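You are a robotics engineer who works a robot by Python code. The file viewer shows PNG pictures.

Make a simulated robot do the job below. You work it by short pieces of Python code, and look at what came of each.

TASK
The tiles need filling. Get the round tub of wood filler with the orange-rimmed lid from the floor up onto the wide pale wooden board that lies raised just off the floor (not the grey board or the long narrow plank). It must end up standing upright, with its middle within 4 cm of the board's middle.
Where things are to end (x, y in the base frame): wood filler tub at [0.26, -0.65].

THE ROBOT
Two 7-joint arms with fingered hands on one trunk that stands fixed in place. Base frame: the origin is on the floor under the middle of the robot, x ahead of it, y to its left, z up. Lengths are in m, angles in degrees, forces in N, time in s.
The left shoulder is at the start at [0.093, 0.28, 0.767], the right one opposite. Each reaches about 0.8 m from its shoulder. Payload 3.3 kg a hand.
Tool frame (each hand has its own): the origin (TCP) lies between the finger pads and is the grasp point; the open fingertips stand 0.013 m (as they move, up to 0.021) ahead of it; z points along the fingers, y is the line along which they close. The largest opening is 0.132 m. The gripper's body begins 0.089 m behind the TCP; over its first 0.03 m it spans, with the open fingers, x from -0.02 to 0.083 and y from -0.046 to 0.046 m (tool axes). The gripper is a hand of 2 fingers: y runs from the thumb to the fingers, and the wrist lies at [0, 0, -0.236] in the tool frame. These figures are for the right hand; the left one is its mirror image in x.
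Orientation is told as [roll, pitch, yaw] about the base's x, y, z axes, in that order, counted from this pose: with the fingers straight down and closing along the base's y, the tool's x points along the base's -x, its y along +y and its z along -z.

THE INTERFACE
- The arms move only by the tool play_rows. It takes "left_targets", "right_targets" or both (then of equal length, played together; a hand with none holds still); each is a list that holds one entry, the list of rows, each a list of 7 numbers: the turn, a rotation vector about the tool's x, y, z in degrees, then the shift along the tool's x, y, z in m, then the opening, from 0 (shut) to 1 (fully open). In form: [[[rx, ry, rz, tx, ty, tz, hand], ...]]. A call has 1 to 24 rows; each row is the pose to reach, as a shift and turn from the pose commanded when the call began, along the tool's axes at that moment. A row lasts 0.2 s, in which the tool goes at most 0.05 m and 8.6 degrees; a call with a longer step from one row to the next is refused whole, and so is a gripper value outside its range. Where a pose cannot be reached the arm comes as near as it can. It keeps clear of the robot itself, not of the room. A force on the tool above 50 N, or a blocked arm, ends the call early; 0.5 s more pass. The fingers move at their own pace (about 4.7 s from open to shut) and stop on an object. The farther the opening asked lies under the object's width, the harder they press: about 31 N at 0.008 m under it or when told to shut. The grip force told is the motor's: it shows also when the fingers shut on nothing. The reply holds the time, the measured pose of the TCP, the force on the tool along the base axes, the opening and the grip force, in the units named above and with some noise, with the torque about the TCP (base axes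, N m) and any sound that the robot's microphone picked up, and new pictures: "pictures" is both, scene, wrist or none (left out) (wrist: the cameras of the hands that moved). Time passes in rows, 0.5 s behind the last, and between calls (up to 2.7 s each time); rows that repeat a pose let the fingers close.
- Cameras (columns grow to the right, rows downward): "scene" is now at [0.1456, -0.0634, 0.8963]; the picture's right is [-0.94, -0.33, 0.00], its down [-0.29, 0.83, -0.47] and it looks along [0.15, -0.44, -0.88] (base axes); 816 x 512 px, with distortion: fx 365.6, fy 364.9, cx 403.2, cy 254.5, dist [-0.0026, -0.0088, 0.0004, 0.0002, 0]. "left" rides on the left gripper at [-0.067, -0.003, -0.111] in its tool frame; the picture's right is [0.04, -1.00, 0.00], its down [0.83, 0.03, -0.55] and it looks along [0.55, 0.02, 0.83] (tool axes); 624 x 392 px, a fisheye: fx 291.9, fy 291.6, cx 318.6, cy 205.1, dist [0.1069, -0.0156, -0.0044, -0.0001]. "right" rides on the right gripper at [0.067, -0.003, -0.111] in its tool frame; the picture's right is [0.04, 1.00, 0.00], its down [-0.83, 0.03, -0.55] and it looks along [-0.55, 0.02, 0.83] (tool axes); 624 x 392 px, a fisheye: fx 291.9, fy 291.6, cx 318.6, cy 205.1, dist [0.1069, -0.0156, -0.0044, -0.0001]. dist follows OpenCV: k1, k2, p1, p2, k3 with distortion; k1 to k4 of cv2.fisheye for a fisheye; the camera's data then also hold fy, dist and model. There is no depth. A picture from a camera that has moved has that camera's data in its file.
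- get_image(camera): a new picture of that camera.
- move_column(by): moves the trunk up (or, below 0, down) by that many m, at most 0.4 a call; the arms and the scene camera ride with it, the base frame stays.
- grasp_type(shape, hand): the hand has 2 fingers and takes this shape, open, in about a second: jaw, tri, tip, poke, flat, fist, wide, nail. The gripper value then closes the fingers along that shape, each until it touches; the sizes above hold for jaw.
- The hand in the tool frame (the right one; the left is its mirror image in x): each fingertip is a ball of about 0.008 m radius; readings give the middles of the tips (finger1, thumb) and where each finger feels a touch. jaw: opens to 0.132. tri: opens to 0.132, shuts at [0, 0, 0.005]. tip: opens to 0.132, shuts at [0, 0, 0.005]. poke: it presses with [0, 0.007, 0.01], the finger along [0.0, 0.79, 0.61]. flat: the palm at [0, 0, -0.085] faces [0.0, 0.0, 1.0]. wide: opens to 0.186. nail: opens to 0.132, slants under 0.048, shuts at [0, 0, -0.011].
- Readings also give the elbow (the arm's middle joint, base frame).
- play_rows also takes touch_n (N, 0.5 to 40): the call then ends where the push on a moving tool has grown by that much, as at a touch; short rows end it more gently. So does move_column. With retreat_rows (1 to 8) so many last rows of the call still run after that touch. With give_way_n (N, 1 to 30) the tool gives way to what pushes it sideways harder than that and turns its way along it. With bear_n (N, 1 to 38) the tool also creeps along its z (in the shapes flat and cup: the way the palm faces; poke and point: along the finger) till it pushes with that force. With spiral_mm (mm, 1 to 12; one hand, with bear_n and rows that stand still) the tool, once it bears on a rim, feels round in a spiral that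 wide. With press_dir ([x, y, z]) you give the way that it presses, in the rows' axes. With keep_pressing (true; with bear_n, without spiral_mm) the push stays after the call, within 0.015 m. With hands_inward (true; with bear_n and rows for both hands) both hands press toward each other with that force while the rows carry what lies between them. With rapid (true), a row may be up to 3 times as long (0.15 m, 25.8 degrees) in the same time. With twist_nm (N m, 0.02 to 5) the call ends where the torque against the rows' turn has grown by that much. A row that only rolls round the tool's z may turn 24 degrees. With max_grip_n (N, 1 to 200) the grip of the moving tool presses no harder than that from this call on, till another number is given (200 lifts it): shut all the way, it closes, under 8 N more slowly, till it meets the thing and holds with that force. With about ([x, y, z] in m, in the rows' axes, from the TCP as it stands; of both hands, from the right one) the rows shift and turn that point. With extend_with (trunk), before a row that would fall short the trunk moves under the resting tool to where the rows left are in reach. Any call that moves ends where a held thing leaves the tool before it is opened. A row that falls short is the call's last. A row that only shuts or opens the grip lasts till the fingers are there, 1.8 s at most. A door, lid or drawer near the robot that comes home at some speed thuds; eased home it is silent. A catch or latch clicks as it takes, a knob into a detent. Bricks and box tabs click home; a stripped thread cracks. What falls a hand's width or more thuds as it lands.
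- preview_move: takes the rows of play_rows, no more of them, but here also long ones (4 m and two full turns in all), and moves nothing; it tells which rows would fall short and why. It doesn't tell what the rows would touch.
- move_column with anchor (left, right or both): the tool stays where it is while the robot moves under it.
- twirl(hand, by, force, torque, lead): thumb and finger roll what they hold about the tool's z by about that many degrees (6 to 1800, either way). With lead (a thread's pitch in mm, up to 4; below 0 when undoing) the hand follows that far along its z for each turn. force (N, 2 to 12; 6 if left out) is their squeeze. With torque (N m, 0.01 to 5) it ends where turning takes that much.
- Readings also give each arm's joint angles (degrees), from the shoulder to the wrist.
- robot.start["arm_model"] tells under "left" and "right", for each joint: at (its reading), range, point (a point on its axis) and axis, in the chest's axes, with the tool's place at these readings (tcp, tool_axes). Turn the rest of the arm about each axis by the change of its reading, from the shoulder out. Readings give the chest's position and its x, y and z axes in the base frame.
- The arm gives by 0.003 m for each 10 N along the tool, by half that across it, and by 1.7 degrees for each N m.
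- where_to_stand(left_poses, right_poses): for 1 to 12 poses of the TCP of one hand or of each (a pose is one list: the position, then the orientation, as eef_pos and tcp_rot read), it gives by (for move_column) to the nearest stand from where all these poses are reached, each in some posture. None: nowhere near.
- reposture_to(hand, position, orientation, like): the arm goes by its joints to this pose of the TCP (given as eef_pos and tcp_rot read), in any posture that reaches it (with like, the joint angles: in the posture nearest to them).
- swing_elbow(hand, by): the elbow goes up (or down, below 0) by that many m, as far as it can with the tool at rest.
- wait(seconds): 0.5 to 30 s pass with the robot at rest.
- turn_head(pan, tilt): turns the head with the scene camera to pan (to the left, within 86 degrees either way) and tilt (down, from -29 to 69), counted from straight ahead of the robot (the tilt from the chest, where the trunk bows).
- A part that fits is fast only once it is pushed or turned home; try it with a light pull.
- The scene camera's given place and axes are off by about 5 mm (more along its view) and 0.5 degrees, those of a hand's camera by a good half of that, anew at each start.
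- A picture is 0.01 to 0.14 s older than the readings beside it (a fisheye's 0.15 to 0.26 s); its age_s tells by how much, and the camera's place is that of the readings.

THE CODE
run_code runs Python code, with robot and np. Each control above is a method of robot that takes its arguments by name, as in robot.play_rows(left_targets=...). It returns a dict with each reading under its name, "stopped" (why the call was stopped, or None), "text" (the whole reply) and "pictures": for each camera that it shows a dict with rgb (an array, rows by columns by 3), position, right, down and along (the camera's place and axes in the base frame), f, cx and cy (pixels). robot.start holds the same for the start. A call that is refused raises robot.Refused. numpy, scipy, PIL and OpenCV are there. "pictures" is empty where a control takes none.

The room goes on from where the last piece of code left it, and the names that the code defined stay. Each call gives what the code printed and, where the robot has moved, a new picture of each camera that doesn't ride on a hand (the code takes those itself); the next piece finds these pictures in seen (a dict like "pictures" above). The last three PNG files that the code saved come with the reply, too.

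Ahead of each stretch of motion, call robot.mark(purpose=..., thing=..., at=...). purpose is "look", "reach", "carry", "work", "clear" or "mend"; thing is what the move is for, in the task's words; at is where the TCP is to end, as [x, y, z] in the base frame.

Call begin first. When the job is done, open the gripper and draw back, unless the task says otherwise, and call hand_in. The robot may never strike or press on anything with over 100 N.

Request:
begin()

```text
The code runs in /workdir/runs/start0.
time_s: 0.0
left_eef_pos: [0.2983, 0.2798, 0.2973]
left_tcp_rot: [0.1, 0.1, 0.1]
left_ft_force: [-0.9, 0.4, 0.1]
left_moment: [-0.01, 0.02, 0.01]
left_opening: 0.1317
left_grasp_force: 0.1
left_shape: jaw
left_fingertips: [[0.0, 0.0749, 0.0052], [-0.0005, -0.0744, 0.0047]]
left_joint angles: [3.6, 6.1, -7.0, 125.3, 12.2, -107.8, 86.8]
left_elbow: [0.0336, 0.3074, 0.4833]
right_eef_pos: [0.2858, -0.4005, 0.2992]
right_tcp_rot: [0.0, 0.0, 0.1]
right_ft_force: [0.4, 0.7, 0.8]
right_moment: [0.01, 0.02, 0.02]
right_opening: 0.1319
right_grasp_force: 0.1
right_shape: jaw
right_fingertips: [[-0.0005, 0.0741, 0.0052], [-0.0003, -0.0748, 0.0049]]
right_joint angles: [29.5, 63.9, -31.6, 117.8, -83.4, -32.8, 35.1]
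right_elbow: [0.1424, -0.5345, 0.6342]
trunk travel left (down, up): [-0.055, 0.706]
chest position: [0.0766, -0.0002, 0.7716]
chest axes: [[0.9342, 0.0006, -0.3569], [-0.0002, 1.0, 0.0011], [0.3569, -0.001, 0.9342]]
head pan, tilt: [-70.8, 62.0]
at 0 s; pictures: scene
```

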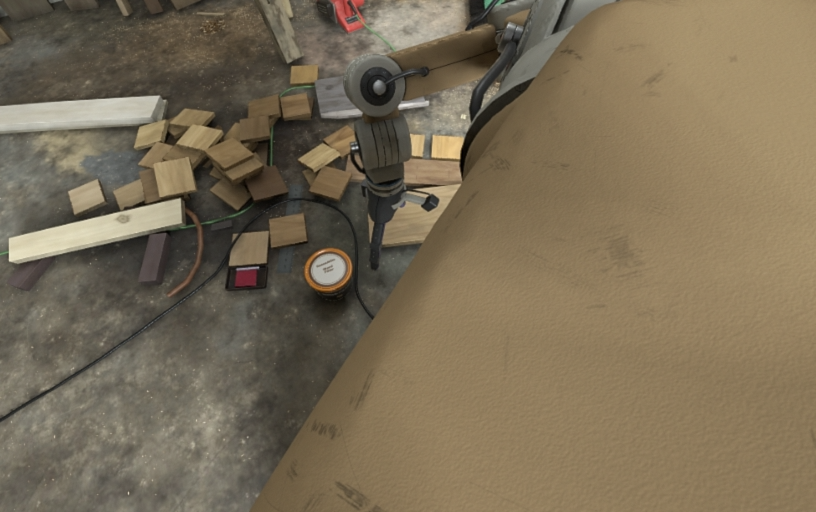

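```python
from PIL import Image
import cv2, json
print(robot.start.keys())
print(robot.start['arm_model'])
P={}
for c in ['scene','right','left']:
    r=robot.get_image(camera=c)
    p=r['pictures'][c]; P[c]=p
    print(c,{k:v for k,v in p.items() if k!='rgb'})
    im=Image.fromarray(p['rgb']); im.resize((im.width*2,im.height*2),Image.LANCZOS).save(c+'.png')
```

```text
dict_keys(['stopped', 'text', 'time_s', 'left_eef_pos', 'left_tcp_rot', 'left_ft_force', 'left_moment', 'left_opening', 'left_grasp_force', 'left_shape', 'left_fingertips', 'left_joint angles', 'left_elbow', 'right_eef_pos', 'right_tcp_rot', 'right_ft_force', 'right_moment', 'right_opening', 'right_grasp_force', 'right_shape', 'right_fingertips', 'right_joint angles', 'right_elbow', 'trunk travel left (down, up)', 'chest position', 'chest axes', 'head pan, tilt', 'pictures', 'arm_model'])
{'left': {'at': [3.6, 6.07, -6.95, 125.27, 12.21, -107.75, 86.81], 'range': [[-66.0, 170.0], [-23.0, 147.0], [-147.0, 147.0], [2.0, 144.0], [-84.0, 84.0], [-115.0, 115.0], [-172.0, 172.0]], 'point': [[0.0172, 0.215, 0.0], [0.0172, 0.2811, -0.0001], [0.023, 0.2902, -0.0868], [0.0645, 0.3081, -0.2875], [0.2349, 0.2771, -0.1876], [0.29, 0.2809, -0.1433], [0.3098, 0.2808, -0.1946]], 'axis': [[-0.0004, -1.0, 0.001], [0.9978, -0.0003, 0.0662], [-0.0659, -0.1047, 0.9923], [-0.1142, -0.9872, -0.1117], [-0.6262, -0.0158, 0.7795], [0.0515, -0.9984, 0.0212], [-0.3592, 0.0013, 0.9333]], 'slides': [False, False, False, False, False, False, False], 'tcp': [0.3749, 0.2806, -0.3638], 'tool_axes': [[-0.9333, -0.0001, -0.3592], [0.0004, 1.0, -0.0012], [0.3592, -0.0013, -0.9333]]}, 'right': {'at': [29.52, 63.91, -31.64, 117.79, -83.44, -32.85, 35.14], 'range': [[-66.0, 170.0], [-23.0, 147.0], [-147.0, 147.0], [2.0, 144.0], [-84.0, 84.0],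 [-115.0, 115.0], [-172.0, 172.0]], 'point': [[0.017, -0.2133, 0.0004], [0.017, -0.2794, 0.0005], [0.036, -0.3579, -0.0328], [0.1079, -0.5345, -0.1101], [0.2766, -0.4307, -0.0821], [0.2773, -0.3994, -0.1456], [0.2971, -0.3995, -0.1969]], 'axis': [[-0.0004, -1.0, 0.001], [-0.8685, -0.0002, -0.4957], [0.2176, -0.8986, -0.381], [0.0765, -0.3735, 0.9245], [0.6461, -0.6876, -0.3313], [0.7632, 0.576, 0.293], [0.3594, -0.0015, -0.9332]], 'slides': [False, False, False, False, False, False, False], 'tcp': [0.3623, -0.3997, -0.3661], 'tool_axes': [[-0.9332, -0.0005, -0.3594], [0.0001, 1.0, -0.0016], [0.3594, -0.0015, -0.9332]]}}
scene {'position': array([ 0.1456, -0.0634,  0.8963]), 'right': array([-0.9442, -0.3295,  0.0029]), 'down': array([-0.2924,  0.8339, -0.4681]), 'along': array([ 0.1519, -0.4428, -0.8837]), 'f': 365.6, 'cx': 403.2, 'cy': 254.5, 'fy': 364.9, 'dist': array([-0.0026, -0.0088,  0.0004,  0.0002,  0.    ]), 'model': 'radial', 'age_s': 0.112}
right {'position': array([ 0.2195, -0.4031,  0.409 ]), 'right': array([-4.030e-02,  9.992e-01,  7.000e-04]), 'down': array([0.8332, 0.0332, 0.552 ]), 'along': array([ 0.5515,  0.0228, -0.8339]), 'f': 291.9, 'cx': 318.6, 'cy': 205.1, 'fy': 291.6, 'dist': array([ 1.069e-01, -1.560e-02, -4.400e-03, -1.000e-04]), 'model': 'fisheye', 'age_s': 0.199}
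left {'position': array([0.3645, 0.2761, 0.4078]), 'right': array([-0.0413, -0.9992, -0.0021]), 'down': array([-0.8313,  0.0332,  0.5548]), 'along': array([-0.5542,  0.0247, -0.832 ]), 'f': 291.9, 'cx': 318.6, 'cy': 205.1, 'fy': 291.6, 'dist': array([ 1.069e-01, -1.560e-02, -4.400e-03, -1.000e-04]), 'model': 'fisheye', 'age_s': 0.208}
at 0 s; pictures: scene.png, right.png, left.png
```

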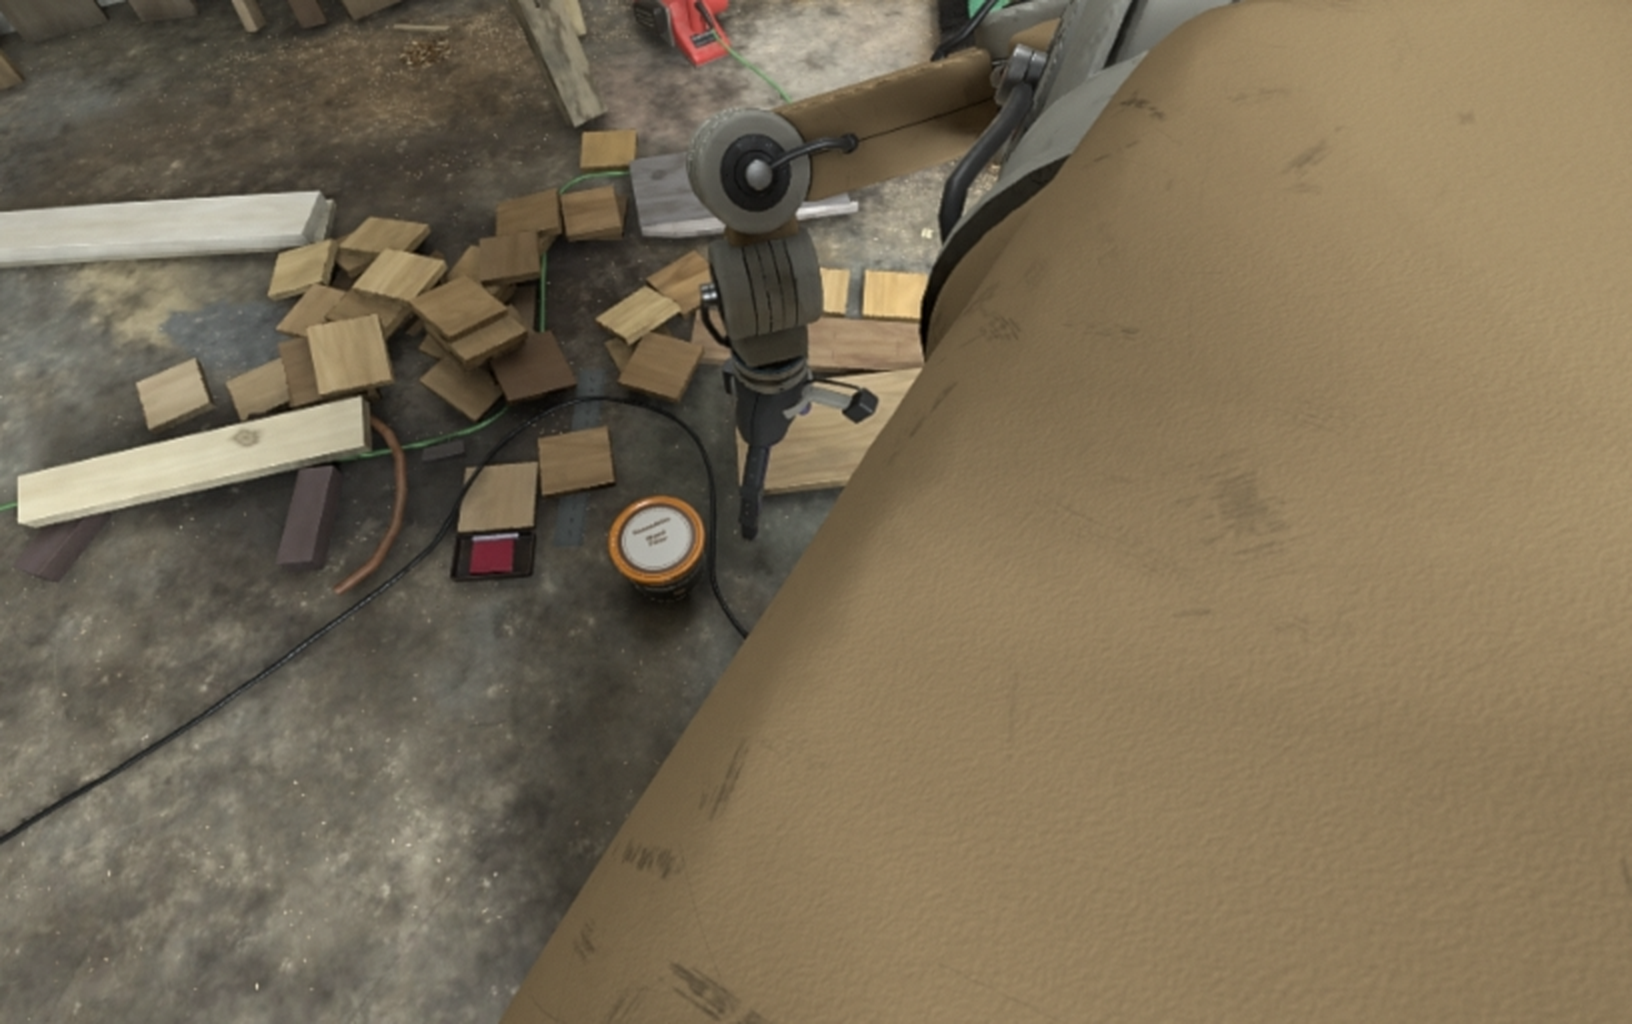

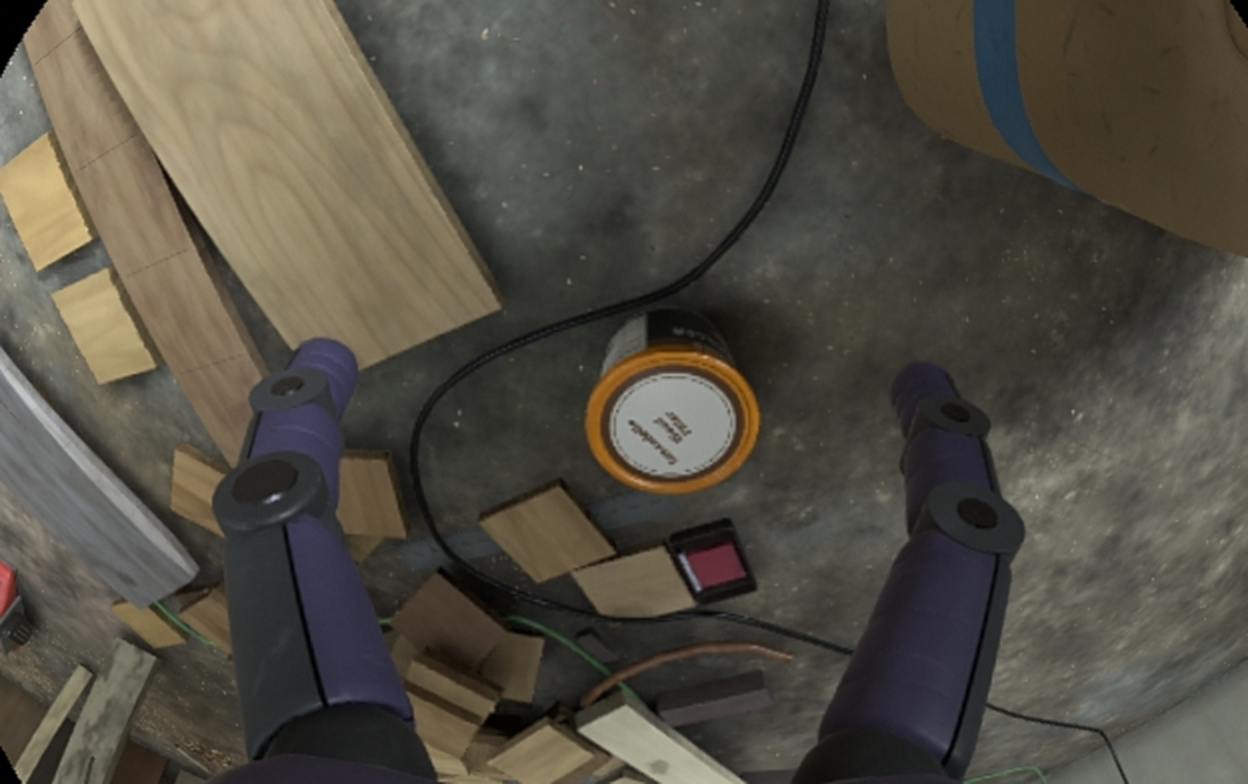

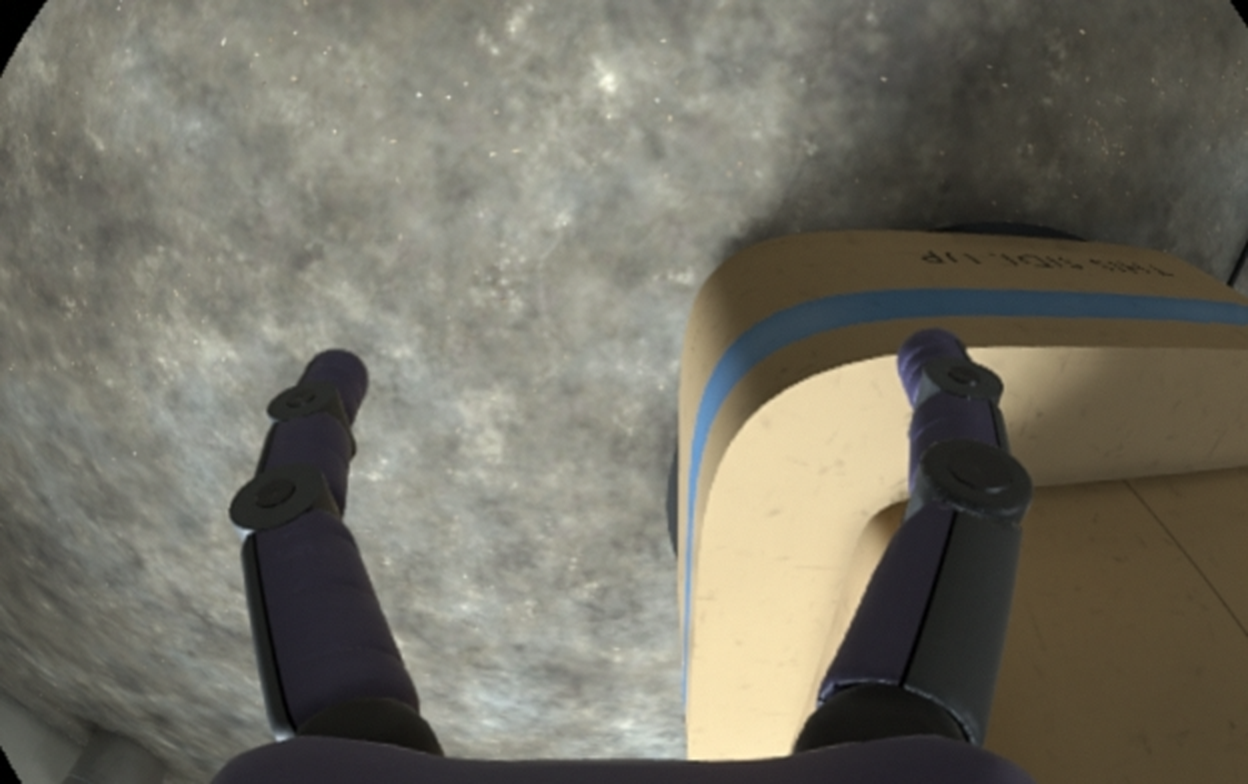

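```python
from scipy.spatial.transform import Rotation as Rot
from scipy.optimize import least_squares
def K(p): return np.array([[p['f'],0,p['cx']],[0,p['fy'],p['cy']],[0,0,1.]])
def Rc(p): return np.array([p['right'],p['down'],p['along']]).T
def ray(p,uv):
    a=np.array(uv,float).reshape(-1,1,2)
    if p['model']=='fisheye': n=cv2.fisheye.undistortPoints(a,K(p),np.array(p['dist']))
    else: n=cv2.undistortPoints(a,K(p),np.array(p['dist']))
    n=n.reshape(-1,2); d=np.c_[n,np.ones(len(n))]@Rc(p).T
    d/=np.linalg.norm(d,axis=1)[:,None]
    return d[0] if len(d)==1 else d
def proj(p,X):
    X=(np.array(X,float).reshape(-1,3)-p['position'])@Rc(p)
    if p['model']=='fisheye': u,_=cv2.fisheye.projectPoints(X.reshape(-1,1,3),np.zeros(3),np.zeros(3),K(p),np.array(p['dist']))
    else: u,_=cv2.projectPoints(X,np.zeros(3),np.zeros(3),K(p),np.array(p['dist']))
    return u.reshape(-1,2)
def onz(p,uv,z):
    d=ray(p,uv); return p['position']+d*((z-p['position'][2])/d[...,2])[...,None]
def tri(obs):
    A=np.zeros((3,3));b=np.zeros(3)
    for p,uv in obs:
        d=ray(p,uv);M=np.eye(3)-np.outer(d,d);A+=M;b+=M@p['position']
    X=np.linalg.solve(A,b)
    return X,[np.round(proj(p,X)[0]-uv,1) for p,uv in obs]
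def crop(p,box,name,s=8):
    im=Image.fromarray(p['rgb']).crop(box); im.resize((im.width*s,im.height*s),Image.BICUBIC).save(name)
S,R=P['scene'],P['right']
print(tri([(S,(328.2,269)),(R,(336.5,212))]))
crop(S,(285,230,375,320),'a.png',10)
crop(R,(280,145,395,260),'b.png',8)
crop(S,(330,130,490,270),'c.png',7)
```

```text
(array([ 0.44478085, -0.37002488,  0.08531103]), [array([0.2, 0.3]), array([-0.4,  0.6])])
at 0 s; pictures: a.png, b.png, c.png
```

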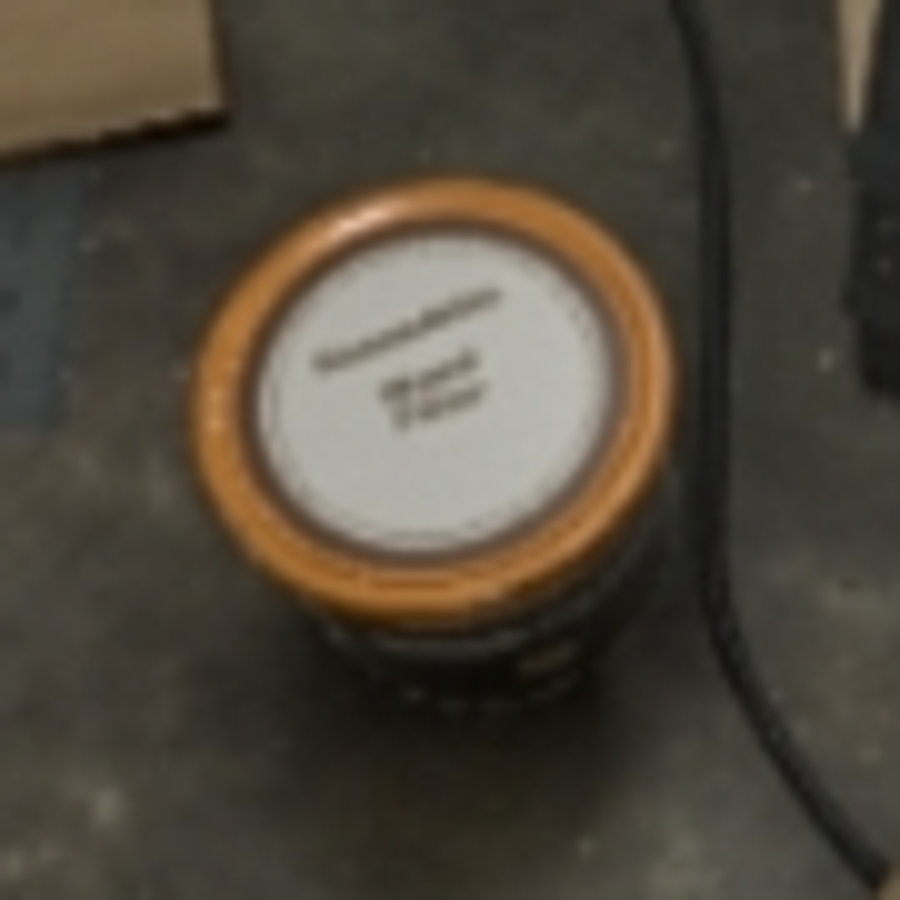

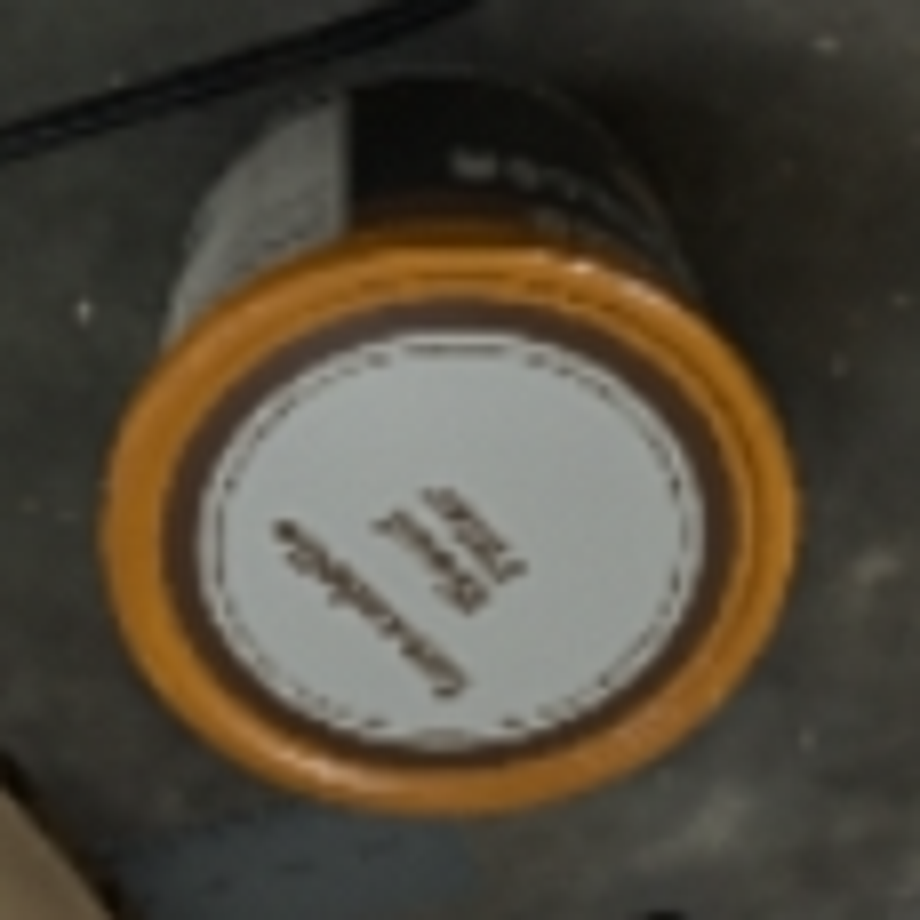

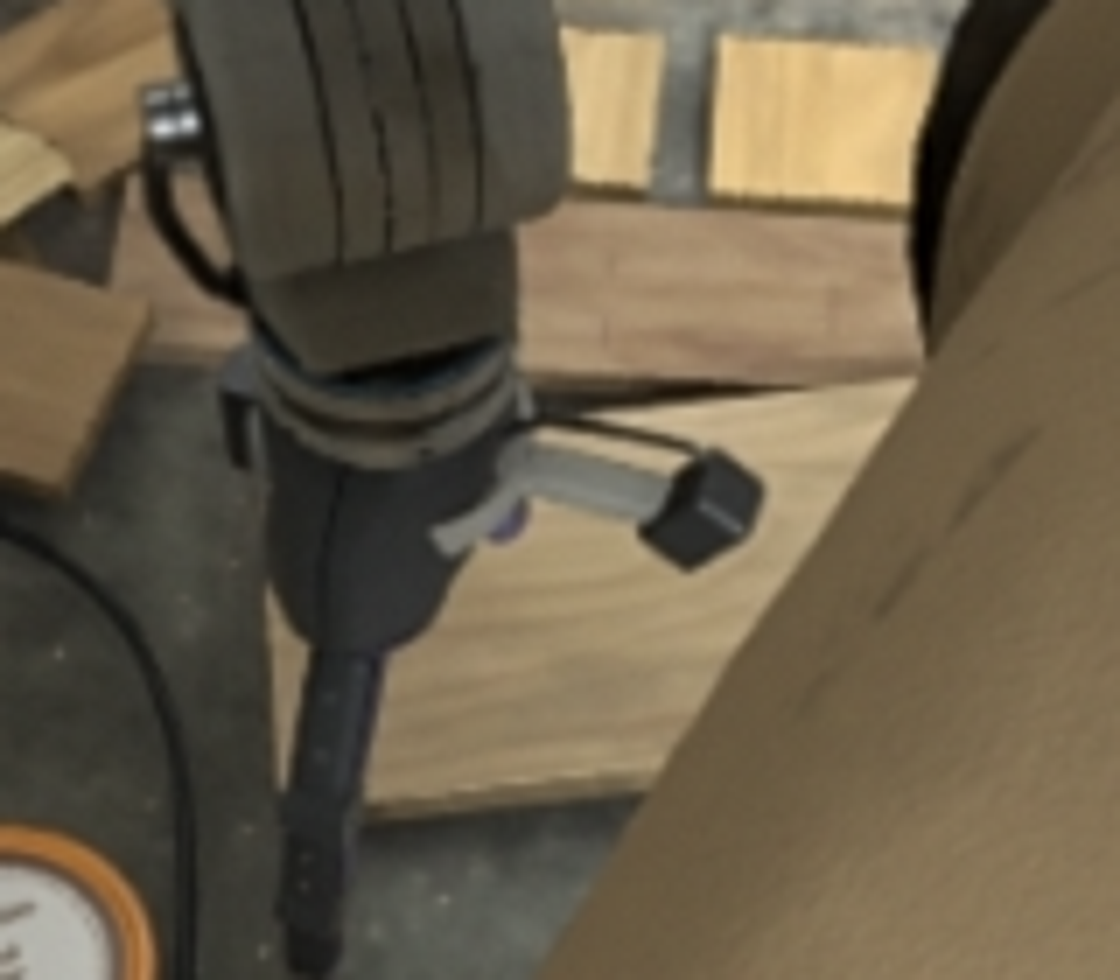

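```python
def contour(p,c,kind,rad=70,s=4):
    x0,y0=max(0,int(c[0]-rad)),max(0,int(c[1]-rad))
    sub=p['rgb'][y0:int(c[1]+rad),x0:int(c[0]+rad)]
    big=cv2.resize(sub,None,fx=s,fy=s,interpolation=cv2.INTER_CUBIC).astype(float)
    if kind=='white': m=(big[...,2]>100)&(abs(big[...,0]-big[...,2])<30)
    else: m=(big[...,0]-big[...,2]>55)&(big[...,0]>1.3*big[...,1])
    cs,_=cv2.findContours(m.astype(np.uint8),cv2.RETR_EXTERNAL,cv2.CHAIN_APPROX_NONE)
    cc=((c[0]-x0)*s,(c[1]-y0)*s)
    cs=[k for k in cs if cv2.pointPolygonTest(k,cc,False)>=0]
    k=max(cs,key=cv2.contourArea).reshape(-1,2).astype(float)
    return (k+.5)/s-.5+[x0,y0]
def circ(xy):
    A=np.c_[2*xy,np.ones(len(xy))];s=np.linalg.lstsq(A,(xy**2).sum(1),rcond=None)[0]
    r=np.sqrt(s[2]+s[0]**2+s[1]**2);return s[:2].round(4),round(r,4),round(np.std(np.linalg.norm(xy-s[:2],axis=1)),4)
for kind in ['white','orange']:
  a=contour(S,(328,269),kind,40);b=contour(R,(336,212),kind)
  for z in [.07,.08,.09,.1,.11]:
    print(kind,z,circ(onz(S,a,z)[:,:2]),circ(onz(R,b,z)[:,:2]))
# base rim
bp=np.array([(200,215),(260,135),(345,85),(430,68),(530,85),(600,130),(660,200)])/8+[280,145]-.5
print(circ(onz(R,bp,0)[:,:2]),onz(R,bp,0))
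# board
for z in [0.0,.02,.03,.04,.05]:
    print(z,onz(R,np.array([(500,309),(360,368),(332,0),(80,5),(290,345)])/2,z)[:,:2].round(3).tolist())
    print('   ',onz(S,np.array([(365,808),(660,768),(280,800),(265,590),(600,412),(915,378)])/7+[330,130]-.5,z)[:,:2].round(3).tolist())
# floor check points
print(tri([(S,(615/2-.25,483/2-.25)),(R,(560/2-.25,483/2-.25))]))
print(tri([(S,(492/2-.25,555/2-.25)),(R,(715/2-.25,566/2-.25))]))
# top-down
def ortho(p,z,name,xr=(-.1,.7),yr=(-1.0,-.2),n=1000):
    xs=np.linspace(xr[1],xr[0],n);ys=np.linspace(yr[1],yr[0],n)
    X,Y=np.meshgrid(xs,ys,indexing='ij');pts=np.c_[X.ravel(),Y.ravel(),np.full(n*n,z)]
    u=proj(p,pts).reshape(n,n,2).astype(np.float32)
    im=cv2.remap(p['rgb'],u[...,0],u[...,1],cv2.INTER_CUBIC)
    f=lambda x,y:(int((yr[1]-y)/(yr[1]-yr[0])*n),int((xr[1]-x)/(xr[1]-xr[0])*n))
    cv2.circle(im,f(.26,-.65),int(.04/(xr[1]-xr[0])*n),(255,0,0),1)
    Image.fromarray(im).save(name)
ortho(R,.03,'a.png');ortho(S,.03,'b.png')
```

```text
white 0.07 (array([ 0.4522, -0.3776]), np.float64(0.0432), np.float64(0.0002)) (array([ 0.4566, -0.3688]), np.float64(0.0445), np.float64(0.0003))
white 0.08 (array([ 0.4485, -0.3738]), np.float64(0.0427), np.float64(0.0002)) (array([ 0.4496, -0.3698]), np.float64(0.0431), np.float64(0.0003))
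white 0.09 (array([ 0.4448, -0.37  ]), np.float64(0.0422), np.float64(0.0002)) (array([ 0.4426, -0.3709]), np.float64(0.0418), np.float64(0.0003))
white 0.1 (array([ 0.4411, -0.3662]), np.float64(0.0417), np.float64(0.0002)) (array([ 0.4356, -0.3719]), np.float64(0.0405), np.float64(0.0003))
white 0.11 (array([ 0.4374, -0.3624]), np.float64(0.0411), np.float64(0.0002)) (array([ 0.4286, -0.3729]), np.float64(0.0392), np.float64(0.0003))
orange 0.07 (array([ 0.4526, -0.3769]), np.float64(0.0604), np.float64(0.0005)) (array([ 0.4559, -0.369 ]), np.float64(0.0627), np.float64(0.0007))
orange 0.08 (array([ 0.4489, -0.3731]), np.float64(0.0596), np.float64(0.0005)) (array([ 0.4489, -0.37  ]), np.float64(0.0608), np.float64(0.0007))
orange 0.09 (array([ 0.4452, -0.3693]), np.float64(0.0589), np.float64(0.0005)) (array([ 0.4419, -0.371 ]), np.float64(0.059), np.float64(0.0006))
orange 0.1 (array([ 0.4414, -0.3655]), np.float64(0.0582), np.float64(0.0005)) (array([ 0.435, -0.372]), np.float64(0.0571), np.float64(0.0006))
orange 0.11 (array([ 0.4377, -0.3617]), np.float64(0.0575), np.float64(0.0005)) (array([ 0.428, -0.373]), np.float64(0.0553), np.float64(0.0006))
(array([ 0.4439, -0.3701]), np.float64(0.0491), np.float64(0.0003)) [[ 0.42752675 -0.41653211  0.        ]
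 [ 0.40984624 -0.40529206  0.        ]
 [ 0.3987386  -0.38947915  0.        ]
 [ 0.39454354 -0.3735775   0.        ]
 [ 0.3971725  -0.35432966  0.        ]
 [ 0.40592694 -0.3400143   0.        ]
 [ 0.42036876 -0.32665942  0.        ]]
0.0 [[0.401, -0.501], [0.457, -0.628], [0.174, -0.605], [0.134, -0.834], [0.435, -0.69]]
    [[0.367, -0.521], [0.261, -0.578], [0.401, -0.513], [0.444, -0.606], [0.341, -0.742], [0.215, -0.806]]
0.02 [[0.392, -0.496], [0.445, -0.617], [0.177, -0.596], [0.139, -0.813], [0.425, -0.676]]
    [[0.362, -0.511], [0.258, -0.567], [0.395, -0.503], [0.438, -0.594], [0.336, -0.727], [0.214, -0.79]]
0.03 [[0.388, -0.494], [0.439, -0.611], [0.178, -0.591], [0.141, -0.802], [0.419, -0.669]]
    [[0.36, -0.506], [0.257, -0.561], [0.392, -0.498], [0.434, -0.588], [0.334, -0.719], [0.213, -0.781]]
0.04 [[0.383, -0.491], [0.433, -0.606], [0.179, -0.586], [0.143, -0.792], [0.414, -0.661]]
    [[0.357, -0.501], [0.256, -0.555], [0.389, -0.493], [0.431, -0.582], [0.332, -0.712], [0.212, -0.773]]
0.05 [[0.379, -0.489], [0.428, -0.6], [0.18, -0.581], [0.145, -0.781], [0.409, -0.654]]
    [[0.355, -0.496], [0.254, -0.55], [0.386, -0.488], [0.428, -0.576], [0.33, -0.704], [0.211, -0.765]]
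(array([ 0.56579082, -0.45919157,  0.00820698]), [array([-0.,  0.]), array([-0., -0.])])
(array([ 0.67090855, -0.30524766,  0.00894652]), [array([-0.1, -0.2]), array([ 0.1, -0.2])])
at 0 s; pictures: a.png, b.png
```

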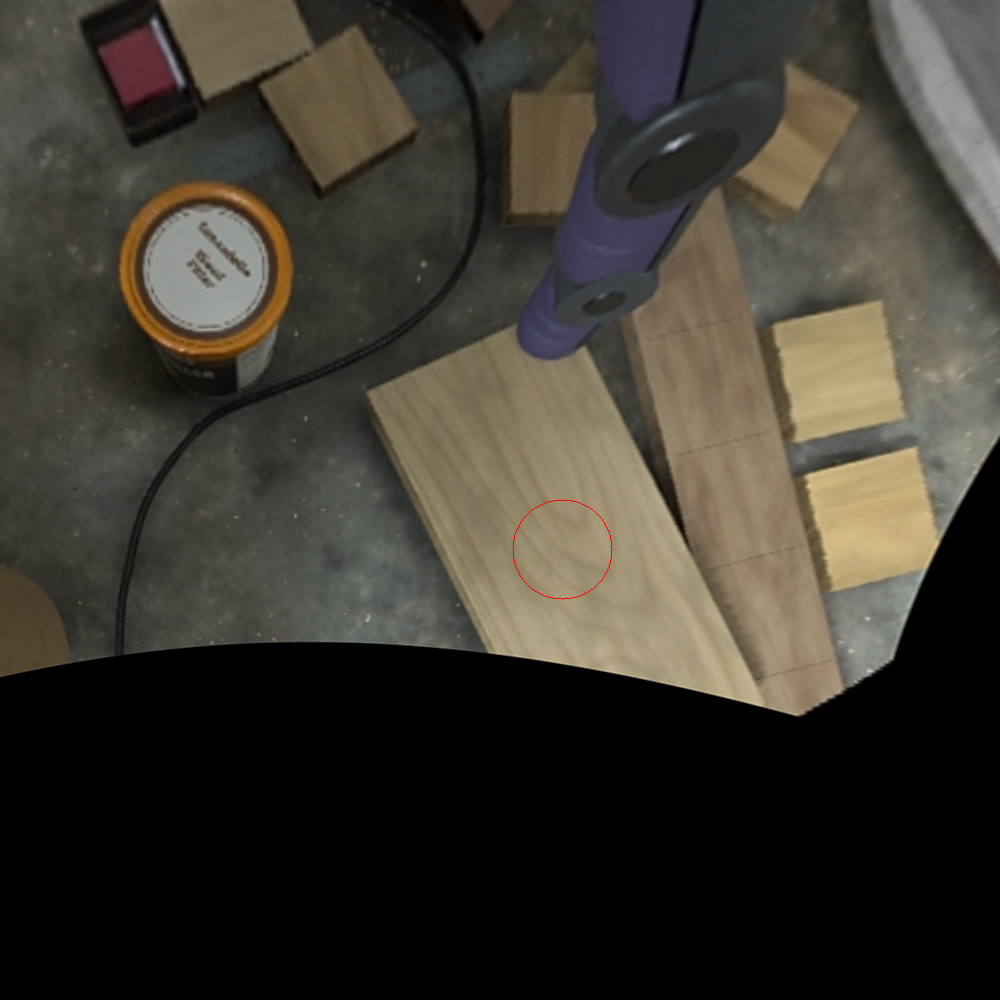

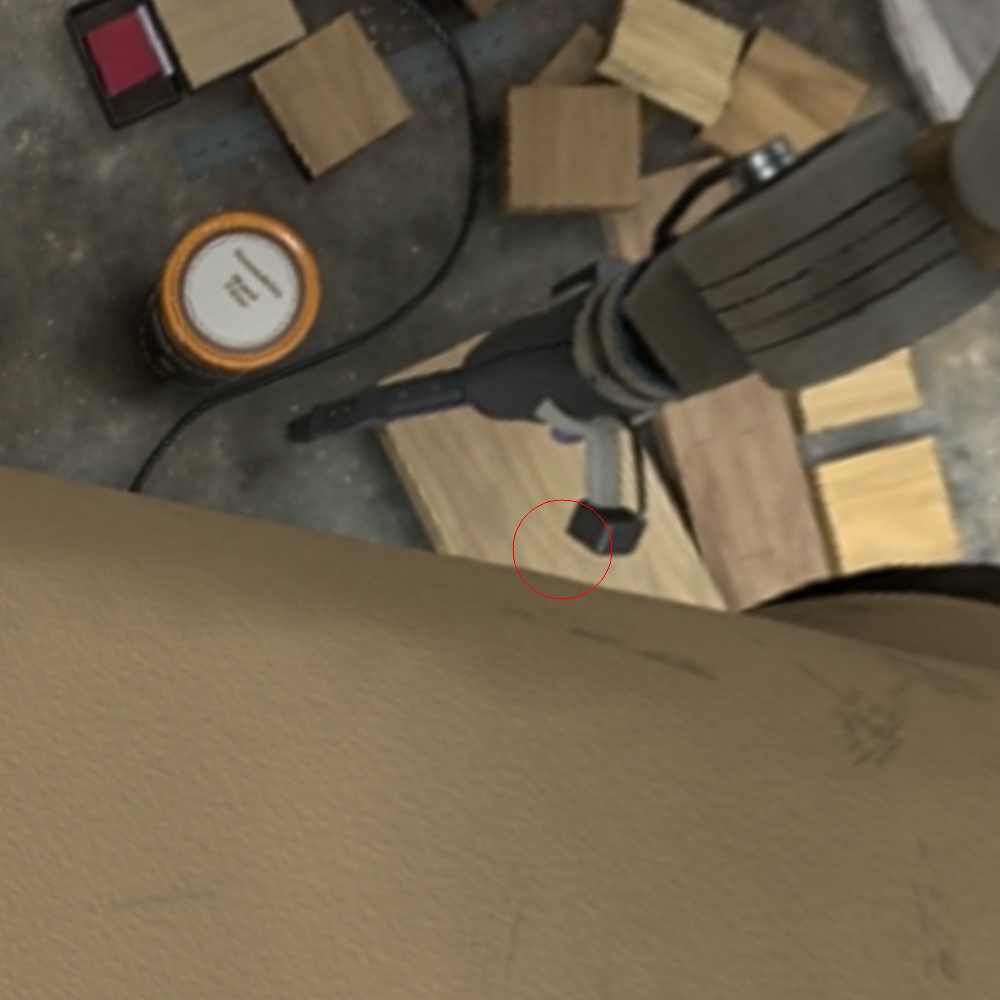

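```python
R0=np.diag([-1.,1,-1])
def Rtool(rpy): return Rot.from_euler('xyz',rpy,degrees=True).as_matrix()@R0
st=robot.start
def fing(p,r,pts,xp):
    T=Rtool(r['right_tcp_rot']);o=(p['position']-r['right_eef_pos'])@T
    d=ray(p,pts)@T
    return (o+d*((xp-o[0])/d[:,0])[:,None]).round(4)
print(fing(R,st,np.array([(288,385),(265,483),(955,413),(977,513)])/2,0.011))
print(fing(R,st,np.array([(325,365),(357,370),(342,420),(340,470),(345,530),(412,700),(922,390),(892,390),(903,440),(906,530),(830,720)])/2,0.0))
for yaw in [0,-30,30,-60]:
    print(yaw,robot.where_to_stand(right_poses=[[.444,-.37,.06,0,0,yaw],[.444,-.37,.17,0,0,yaw],[.26,-.65,.09,0,0,yaw],[.26,-.65,.22,0,0,yaw]])['text'])
def row(p0,T0,p,T,h):
    return list(Rot.from_matrix(T0.T@T).as_rotvec(degrees=True))+list(T0.T@(np.array(p)-p0))+[h]
p0=np.array(st['right_eef_pos']);T0=Rtool(st['right_tcp_rot'])
rows=[row(p0,T0,p,R0,1) for p in [[.444,-.37,.17],[.444,-.37,.06],[.444,-.37,.15],[.26,-.65,.15],[.26,-.65,.08],[.26,-.65,.25]]]
print(robot.preview_move(right_targets=[rows])['text'])
```

```text
[[ 0.011  -0.0676 -0.0213]
 [ 0.011  -0.0568 -0.0494]
 [ 0.011   0.0604 -0.0237]
 [ 0.011   0.051  -0.0514]]
[[ 0.     -0.0754  0.0059]
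 [ 0.     -0.0659  0.0038]
 [ 0.     -0.0606 -0.0167]
 [ 0.     -0.0542 -0.0325]
 [ 0.     -0.047  -0.0473]
 [ 0.     -0.0275 -0.0754]
 [ 0.      0.0686  0.0032]
 [ 0.      0.0603  0.0026]
 [ 0.      0.0551 -0.0176]
 [ 0.      0.0456 -0.0436]
 [ 0.      0.0236 -0.0768]]
0 by: None
-30 by: None
30 by: None
-60 by: None
right hand would fall short: row 2, 5, 6 (row 2: the arm is stretched; short by 0.044 m and 0.0 degrees; another posture of the arm reaches the last pose; with extend_with the robot looks for a place from which the rows are in reach)
right fingertips at the last pose, as now bent (base frame): [[0.259, -0.576, 0.246], [0.259, -0.724, 0.246]]
at 0 s; pictures: scene
```

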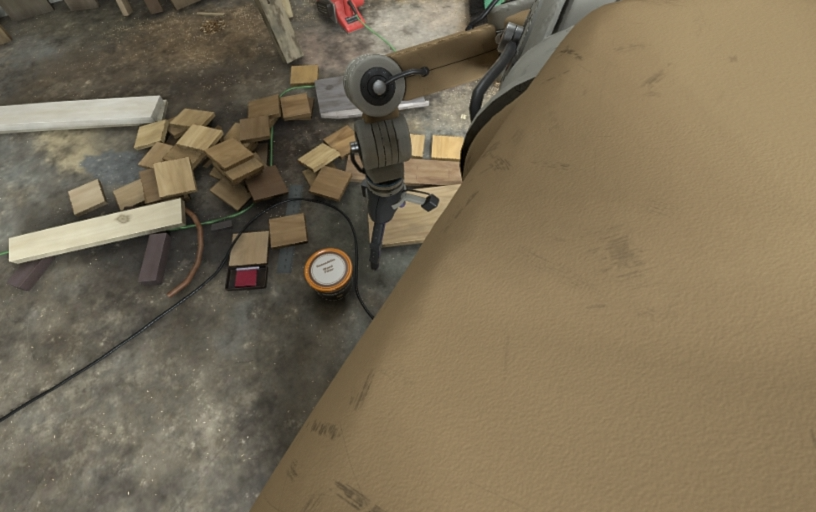

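```python
for th in [0,8,15,22]:
  for y1,y2 in [(-15,-60),(-30,-45),(-35,-35)]:
    r=robot.where_to_stand(right_poses=[[.444,-.37,.072,0,-th,y1],[.444,-.37,.17,0,-th,y1],[.26,-.65,.085,0,-th,y2],[.26,-.65,.2,0,-th,y2]])
    print(th,y1,y2,r['text'])
```

```text
0 -15 -60 by: None
0 -30 -45 by: None
0 -35 -35 by: None
8 -15 -60 by: None
8 -30 -45 by: None
8 -35 -35 by: None
15 -15 -60 by: None
15 -30 -45 by: None
15 -35 -35 by: None
22 -15 -60 by: None
22 -30 -45 by: None
22 -35 -35 by: None
at 0 s; pictures: scene
```

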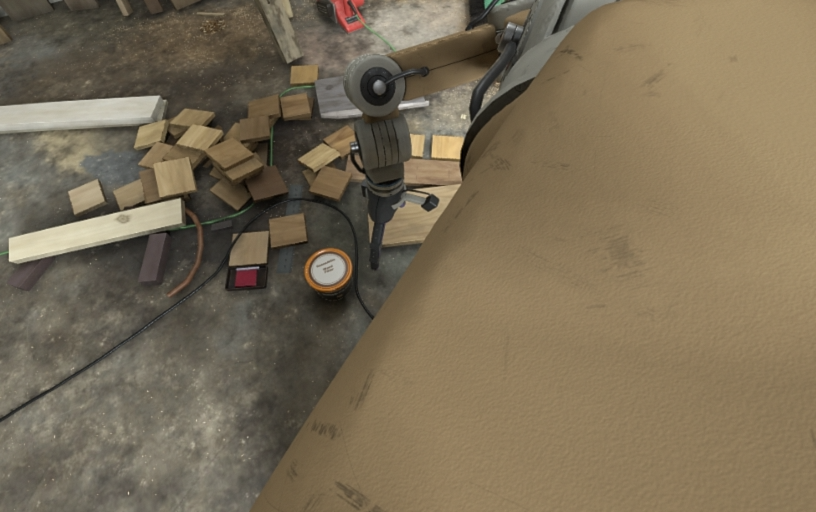

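```python
for p,ys in [([.444,-.37,.075],[-15,-45,30,90,-90,165]),([.26,-.65,.095],[-65,-35,0,25,115,-120])]:
  for y in ys:
    print(p,y,[robot.where_to_stand(right_poses=[p+[0,-th,y]])['text'] for th in [0,10,20,30]])
print(robot.where_to_stand(right_poses=[[.2858,-.4,.299,0,0,0]])['text'])
am=st['arm_model']['right'];q0=np.array(am['at']);rng=np.array(am['range'])
def fk(q,cp,cA):
    Rr=np.eye(3);t=np.zeros(3);pts=[]
    for i in range(7):
        a=np.array(am['axis'][i]);p=np.array(am['point'][i])
        pts.append(Rr@p+t)
        Ri=Rot.from_rotvec(a/np.linalg.norm(a)*np.radians(q[i]-q0[i])).as_matrix()
        t=t+Rr@(p-Ri@p);Rr=Rr@Ri
    C=np.array(cA).T
    return cp+C@(Rr@am['tcp']+t),C@Rr@np.array(am['tool_axes']).T,np.array(pts)@C.T+cp
cp=np.array(st['chest position']);cA=st['chest axes']
print(fk(q0,cp,cA))
def ik(p,T,cp,cA,qs):
    def f(q):
        a,b,_=fk(q,cp,cA);return np.r_[(a-p)*1000,Rot.from_matrix(b.T@T).as_rotvec(degrees=True)*3,(q-qs)*.01]
    s=least_squares(f,np.clip(qs,rng[:,0]+1,rng[:,1]-1),bounds=(rng[:,0],rng[:,1]));return s.x.round(0),np.linalg.norm(s.fun[:6]).round(1)
for dz in [0,-.05]:
  for th in [0,10,20,30]:
    print(dz,th,ik(np.array([.444,-.37,.075]),Rtool([0,-th,-15]),cp+[0,0,dz],cA,q0),ik(np.array([.26,-.65,.095]),Rtool([0,-th,-60]),cp+[0,0,dz],cA,q0))
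```

```text
[0.444, -0.37, 0.075] -15 ['by: None', 'by: None', 'by: None', 'by: None']
[0.444, -0.37, 0.075] -45 ['by: None', 'by: None', 'by: None', 'by: None']
[0.444, -0.37, 0.075] 30 ['by: None', 'by: None', 'by: None', 'by: None']
[0.444, -0.37, 0.075] 90 ['by: None', 'by: None', 'by: None', 'by: None']
[0.444, -0.37, 0.075] -90 ['by: None', 'by: None', 'by: None', 'by: None']
[0.444, -0.37, 0.075] 165 ['by: None', 'by: None', 'by: None', 'by: None']
[0.26, -0.65, 0.095] -65 ['by: None', 'by: None', 'by: None', 'by: None']
[0.26, -0.65, 0.095] -35 ['by: None', 'by: None', 'by: None', 'by: None']
[0.26, -0.65, 0.095] 0 ['by: None', 'by: None', 'by: None', 'by: None']
[0.26, -0.65, 0.095] 25 ['by: None', 'by: None', 'by: None', 'by: None']
[0.26, -0.65, 0.095] 115 ['by: None', 'by: None', 'by: None', 'by: None']
[0.26, -0.65, 0.095] -120 ['by: None', 'by: None', 'by: None', 'by: None']
by: 0.0
(array([ 0.28447951, -0.39931652,  0.29984484]), array([[-1.00006520e+00, -6.77620000e-04,  2.69270000e-03],
       [-7.00520000e-04,  1.00000166e+00, -3.51160000e-04],
       [-2.69295000e-03, -4.30410000e-04, -1.00006695e+00]]), array([[ 0.09266682, -0.2134902 ,  0.76567175],
       [ 0.09271573, -0.2795903 ,  0.76569246],
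       [ 0.09859646, -0.3580456 ,  0.72771615],
       [ 0.13821239, -0.53452516,  0.62964712],
       [ 0.30578437, -0.43065194,  0.59570987],
       [ 0.2837689 , -0.39928802,  0.53617277],
       [ 0.28395711, -0.39932484,  0.48118158]]))
0 0 (array([ 52.,   8.,  12.,  12.,  -0., -41., -89.]), np.float64(14.3)) (array([  45.,   42., -123.,   12.,   -0.,   30.,   84.]), np.float64(24.0))
0 10 (array([ 49.,  13., -22.,  15., -18., -28., -49.]), np.float64(0.1)) (array([  42.,   40., -119.,   12.,   -0.,   22.,   81.]), np.float64(6.4))
0 20 (array([ 45.,  25., -66.,  38., -13., -21.,  -5.]), np.float64(0.0)) (array([ 26.,  44., -41.,  28., -16.,  -6.,  17.]), np.float64(0.0))
0 30 (array([ 40.,  25., -71.,  41.,   4., -21.,  -6.]), np.float64(0.0)) (array([ 19.,  43., -44.,  38.,   0., -15.,  20.]), np.float64(0.0))
-0.05 0 (array([ 56.,  20., -36.,  23., -44., -36., -24.]), np.float64(0.0)) (array([ 36.,  39.,  48.,  13., -19., -51., -72.]), np.float64(0.1))
-0.05 10 (array([ 49.,  31., -55.,  51., -37., -31.,  -0.]), np.float64(0.0)) (array([ 24.,  55., -34.,  41., -36.,  -8.,  21.]), np.float64(0.0))
-0.05 20 (array([ 42.,  36., -61.,  63., -20., -35.,  -1.]), np.float64(0.0)) (array([ 12.,  57., -32.,  58., -20., -18.,  26.]), np.float64(0.0))
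-0.05 30 (array([ 37.,  37., -67.,  66.,   1., -35.,  -6.]), np.float64(0.0)) (array([  8.,  56., -40.,  63.,  -3., -27.,  27.]), np.float64(0.0))
at 0 s; pictures: scene
```

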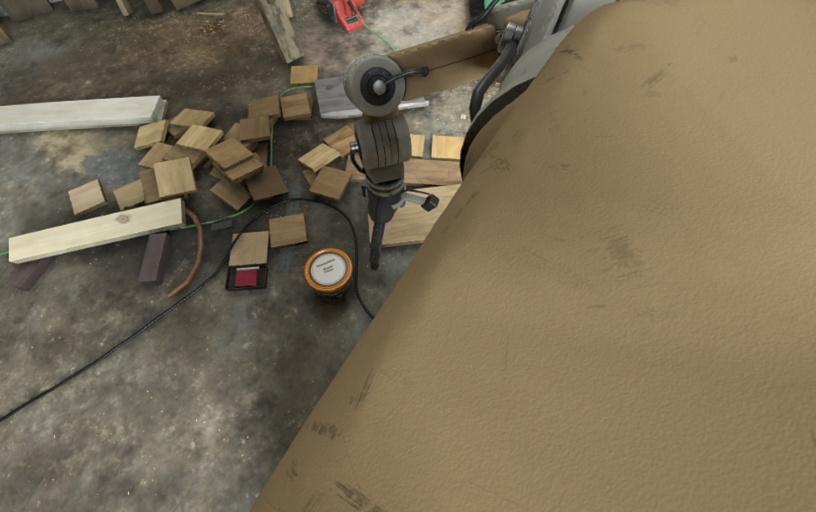

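```python
for th in [10,15,20,25]:
  for y1,y2 in [(-15,-60),(-20,-50)]:
    T1=Rtool([0,-th,y1]);T2=Rtool([0,-th,y2])
    rows=[row(p0,T0,p,T,1) for p,T in [([.42,-.365,.15],T1),([.444,-.37,.075],T1),([.444,-.37,.15],T1),([.26,-.65,.16],T2),([.26,-.65,.09],T2)]]
    print(th,y1,y2,robot.preview_move(right_targets=[rows])['text'])
for z in [.25,.2,.15,.12,.1,.08]:
    print(z,robot.where_to_stand(right_poses=[[.444,-.37,z,0,-20,-15]])['text'],robot.where_to_stand(right_poses=[[.26,-.65,z,0,-20,-60]])['text'])
```

```text
10 -15 -60 right hand would fall short: row 5 (row 5: the arm is stretched; short by 0.012 m and 0.0 degrees; the last pose is in reach with the trunk moved by -0.05 m; with extend_with the robot looks for a place from which the rows are in reach)
right fingertips at the last pose, as now bent (base frame): [[0.324, -0.614, 0.086], [0.196, -0.687, 0.086]]
10 -20 -50 right hand would fall short: row 5 (row 5: the arm is stretched; short by 0.013 m and 0.0 degrees; the last pose is in reach with the trunk moved by -0.05 m; with extend_with the robot looks for a place from which the rows are in reach)
right fingertips at the last pose, as now bent (base frame): [[0.317, -0.603, 0.086], [0.203, -0.698, 0.086]]
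15 -15 -60 every row is in reach
right fingertips at the last pose, as now bent (base frame): [[0.324, -0.614, 0.086], [0.196, -0.688, 0.086]]
15 -20 -50 every row is in reach
right fingertips at the last pose, as now bent (base frame): [[0.317, -0.603, 0.086], [0.203, -0.698, 0.086]]
20 -15 -60 every row is in reach
right fingertips at the last pose, as now bent (base frame): [[0.324, -0.614, 0.087], [0.196, -0.688, 0.086]]
20 -20 -50 every row is in reach
right fingertips at the last pose, as now bent (base frame): [[0.317, -0.604, 0.087], [0.204, -0.699, 0.086]]
25 -15 -60 every row is in reach
right fingertips at the last pose, as now bent (base frame): [[0.324, -0.615, 0.087], [0.196, -0.688, 0.087]]
25 -20 -50 every row is in reach
right fingertips at the last pose, as now bent (base frame): [[0.317, -0.604, 0.087], [0.204, -0.699, 0.087]]
0.25 by: 0.0 by: 0.0
0.2 by: 0.0 by: 0.0
0.15 by: 0.0 by: 0.0
0.12 by: 0.0 by: None
0.1 by: 0.0 by: None
0.08 by: None by: None
at 0 s; pictures: scene
```

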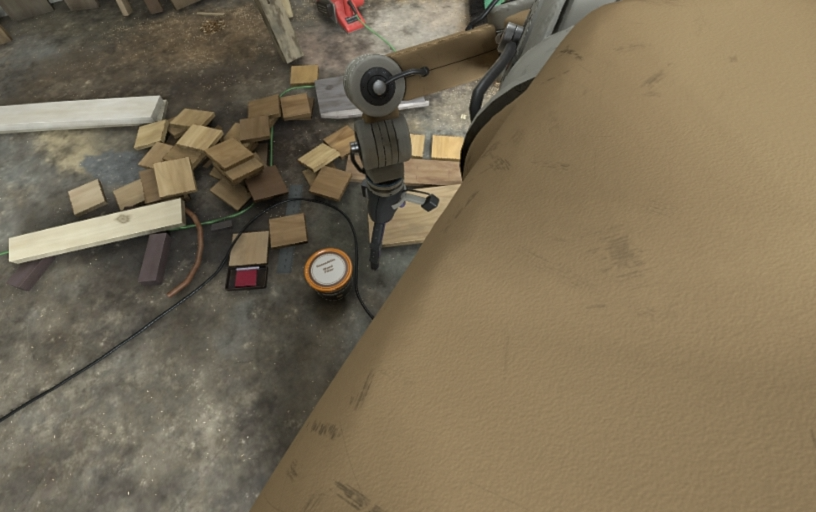

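```python
cmd={'p':p0.copy(),'T':T0.copy(),'h':1.0}
def ease(n):
    t=np.arange(1,n+1)/n; return t*t*(3-2*t)
def play(poses,**kw):
    rows=[[float(v) for v in row(cmd['p'],cmd['T'],p,T,h)] for p,T,h in poses]
    r=robot.play_rows(right_targets=[rows],**kw)
    if r['stopped'] is None: cmd.update(p=np.array(poses[-1][0],float),T=poses[-1][1],h=poses[-1][2])
    else: cmd.update(p=np.array(r['right_eef_pos']),T=Rtool(r['right_tcp_rot']))
    print('\n'.join(l for l in r['text'].split('\n') if not l.startswith('left_')))
    return r
def bez(ctrl,T,h,n):
    c=np.array([cmd['p']]+[np.array(x,float) for x in ctrl]);rv=Rot.from_matrix(T@cmd['T'].T).as_rotvec()
    def B(t):
        a=c.copy()
        while len(a)>1:a=a[:-1]*(1-t)+a[1:]*t
        return a[0]
    ts=np.linspace(0,1,300);pts=np.array([B(t) for t in ts]);L=np.r_[0,np.cumsum(np.linalg.norm(np.diff(pts,axis=0),axis=1))]
    return [(B(np.interp(s*L[-1],L,ts)),Rot.from_rotvec(rv*s).as_matrix()@cmd['T'],cmd['h']+(h-cmd['h'])*s) for s in ease(n)]
T1=Rtool([0,-20,-20])
G=np.array([.444,-.369,.085])+T1[:,2]*.004
pre=G-T1[:,2]*.06
robot.mark(purpose='reach',thing='wood filler tub',at=G.round(3).tolist())
r=robot.grasp_type(shape='wide',hand='right');print(r['right_opening'],r['right_fingertips'])
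r=play(bez([pre-T1[:,2]*.08,pre],T1,.84,10),pictures='wrist')
r1=r
W1=robot.get_image(camera='right')['pictures']['right']
crop(W1,(0,0,624,392),'a.png',2)
```

```text
0.1847 [[0.0001, 0.1014, -0.0119], [0.0005, -0.1014, -0.0147]]
time_s: 3.9
right_eef_pos: [0.4267, -0.3619, 0.1392]
right_tcp_rot: [-0.2, -20.1, -20.0]
right_ft_force: [0.7, -0.1, 0.0]
right_moment: [0.02, -0.01, -0.02]
right_opening: 0.1573
right_grasp_force: 0.0
right_shape: wide
right_fingertips: [[0.0001, 0.0859, -0.0018], [0.0007, -0.0873, -0.0028]]
right_joint angles: [37.0, 37.9, -56.4, 73.1, -19.6, -43.5, 3.7]
right_elbow: [0.1764, -0.4423, 0.5372]
right joints allow a turn about the tool's z of: [210.0, -240.0]
trunk travel left (down, up): [-0.055, 0.706]
chest position: [0.0768, 0.0001, 0.7715]
chest axes: [[0.934, 0.0003, -0.3572], [0.0, 1.0, 0.0007], [0.3572, -0.0006, 0.934]]
head pan, tilt: [-70.8, 62.0]
at 4 s; pictures: scene, a.png
```

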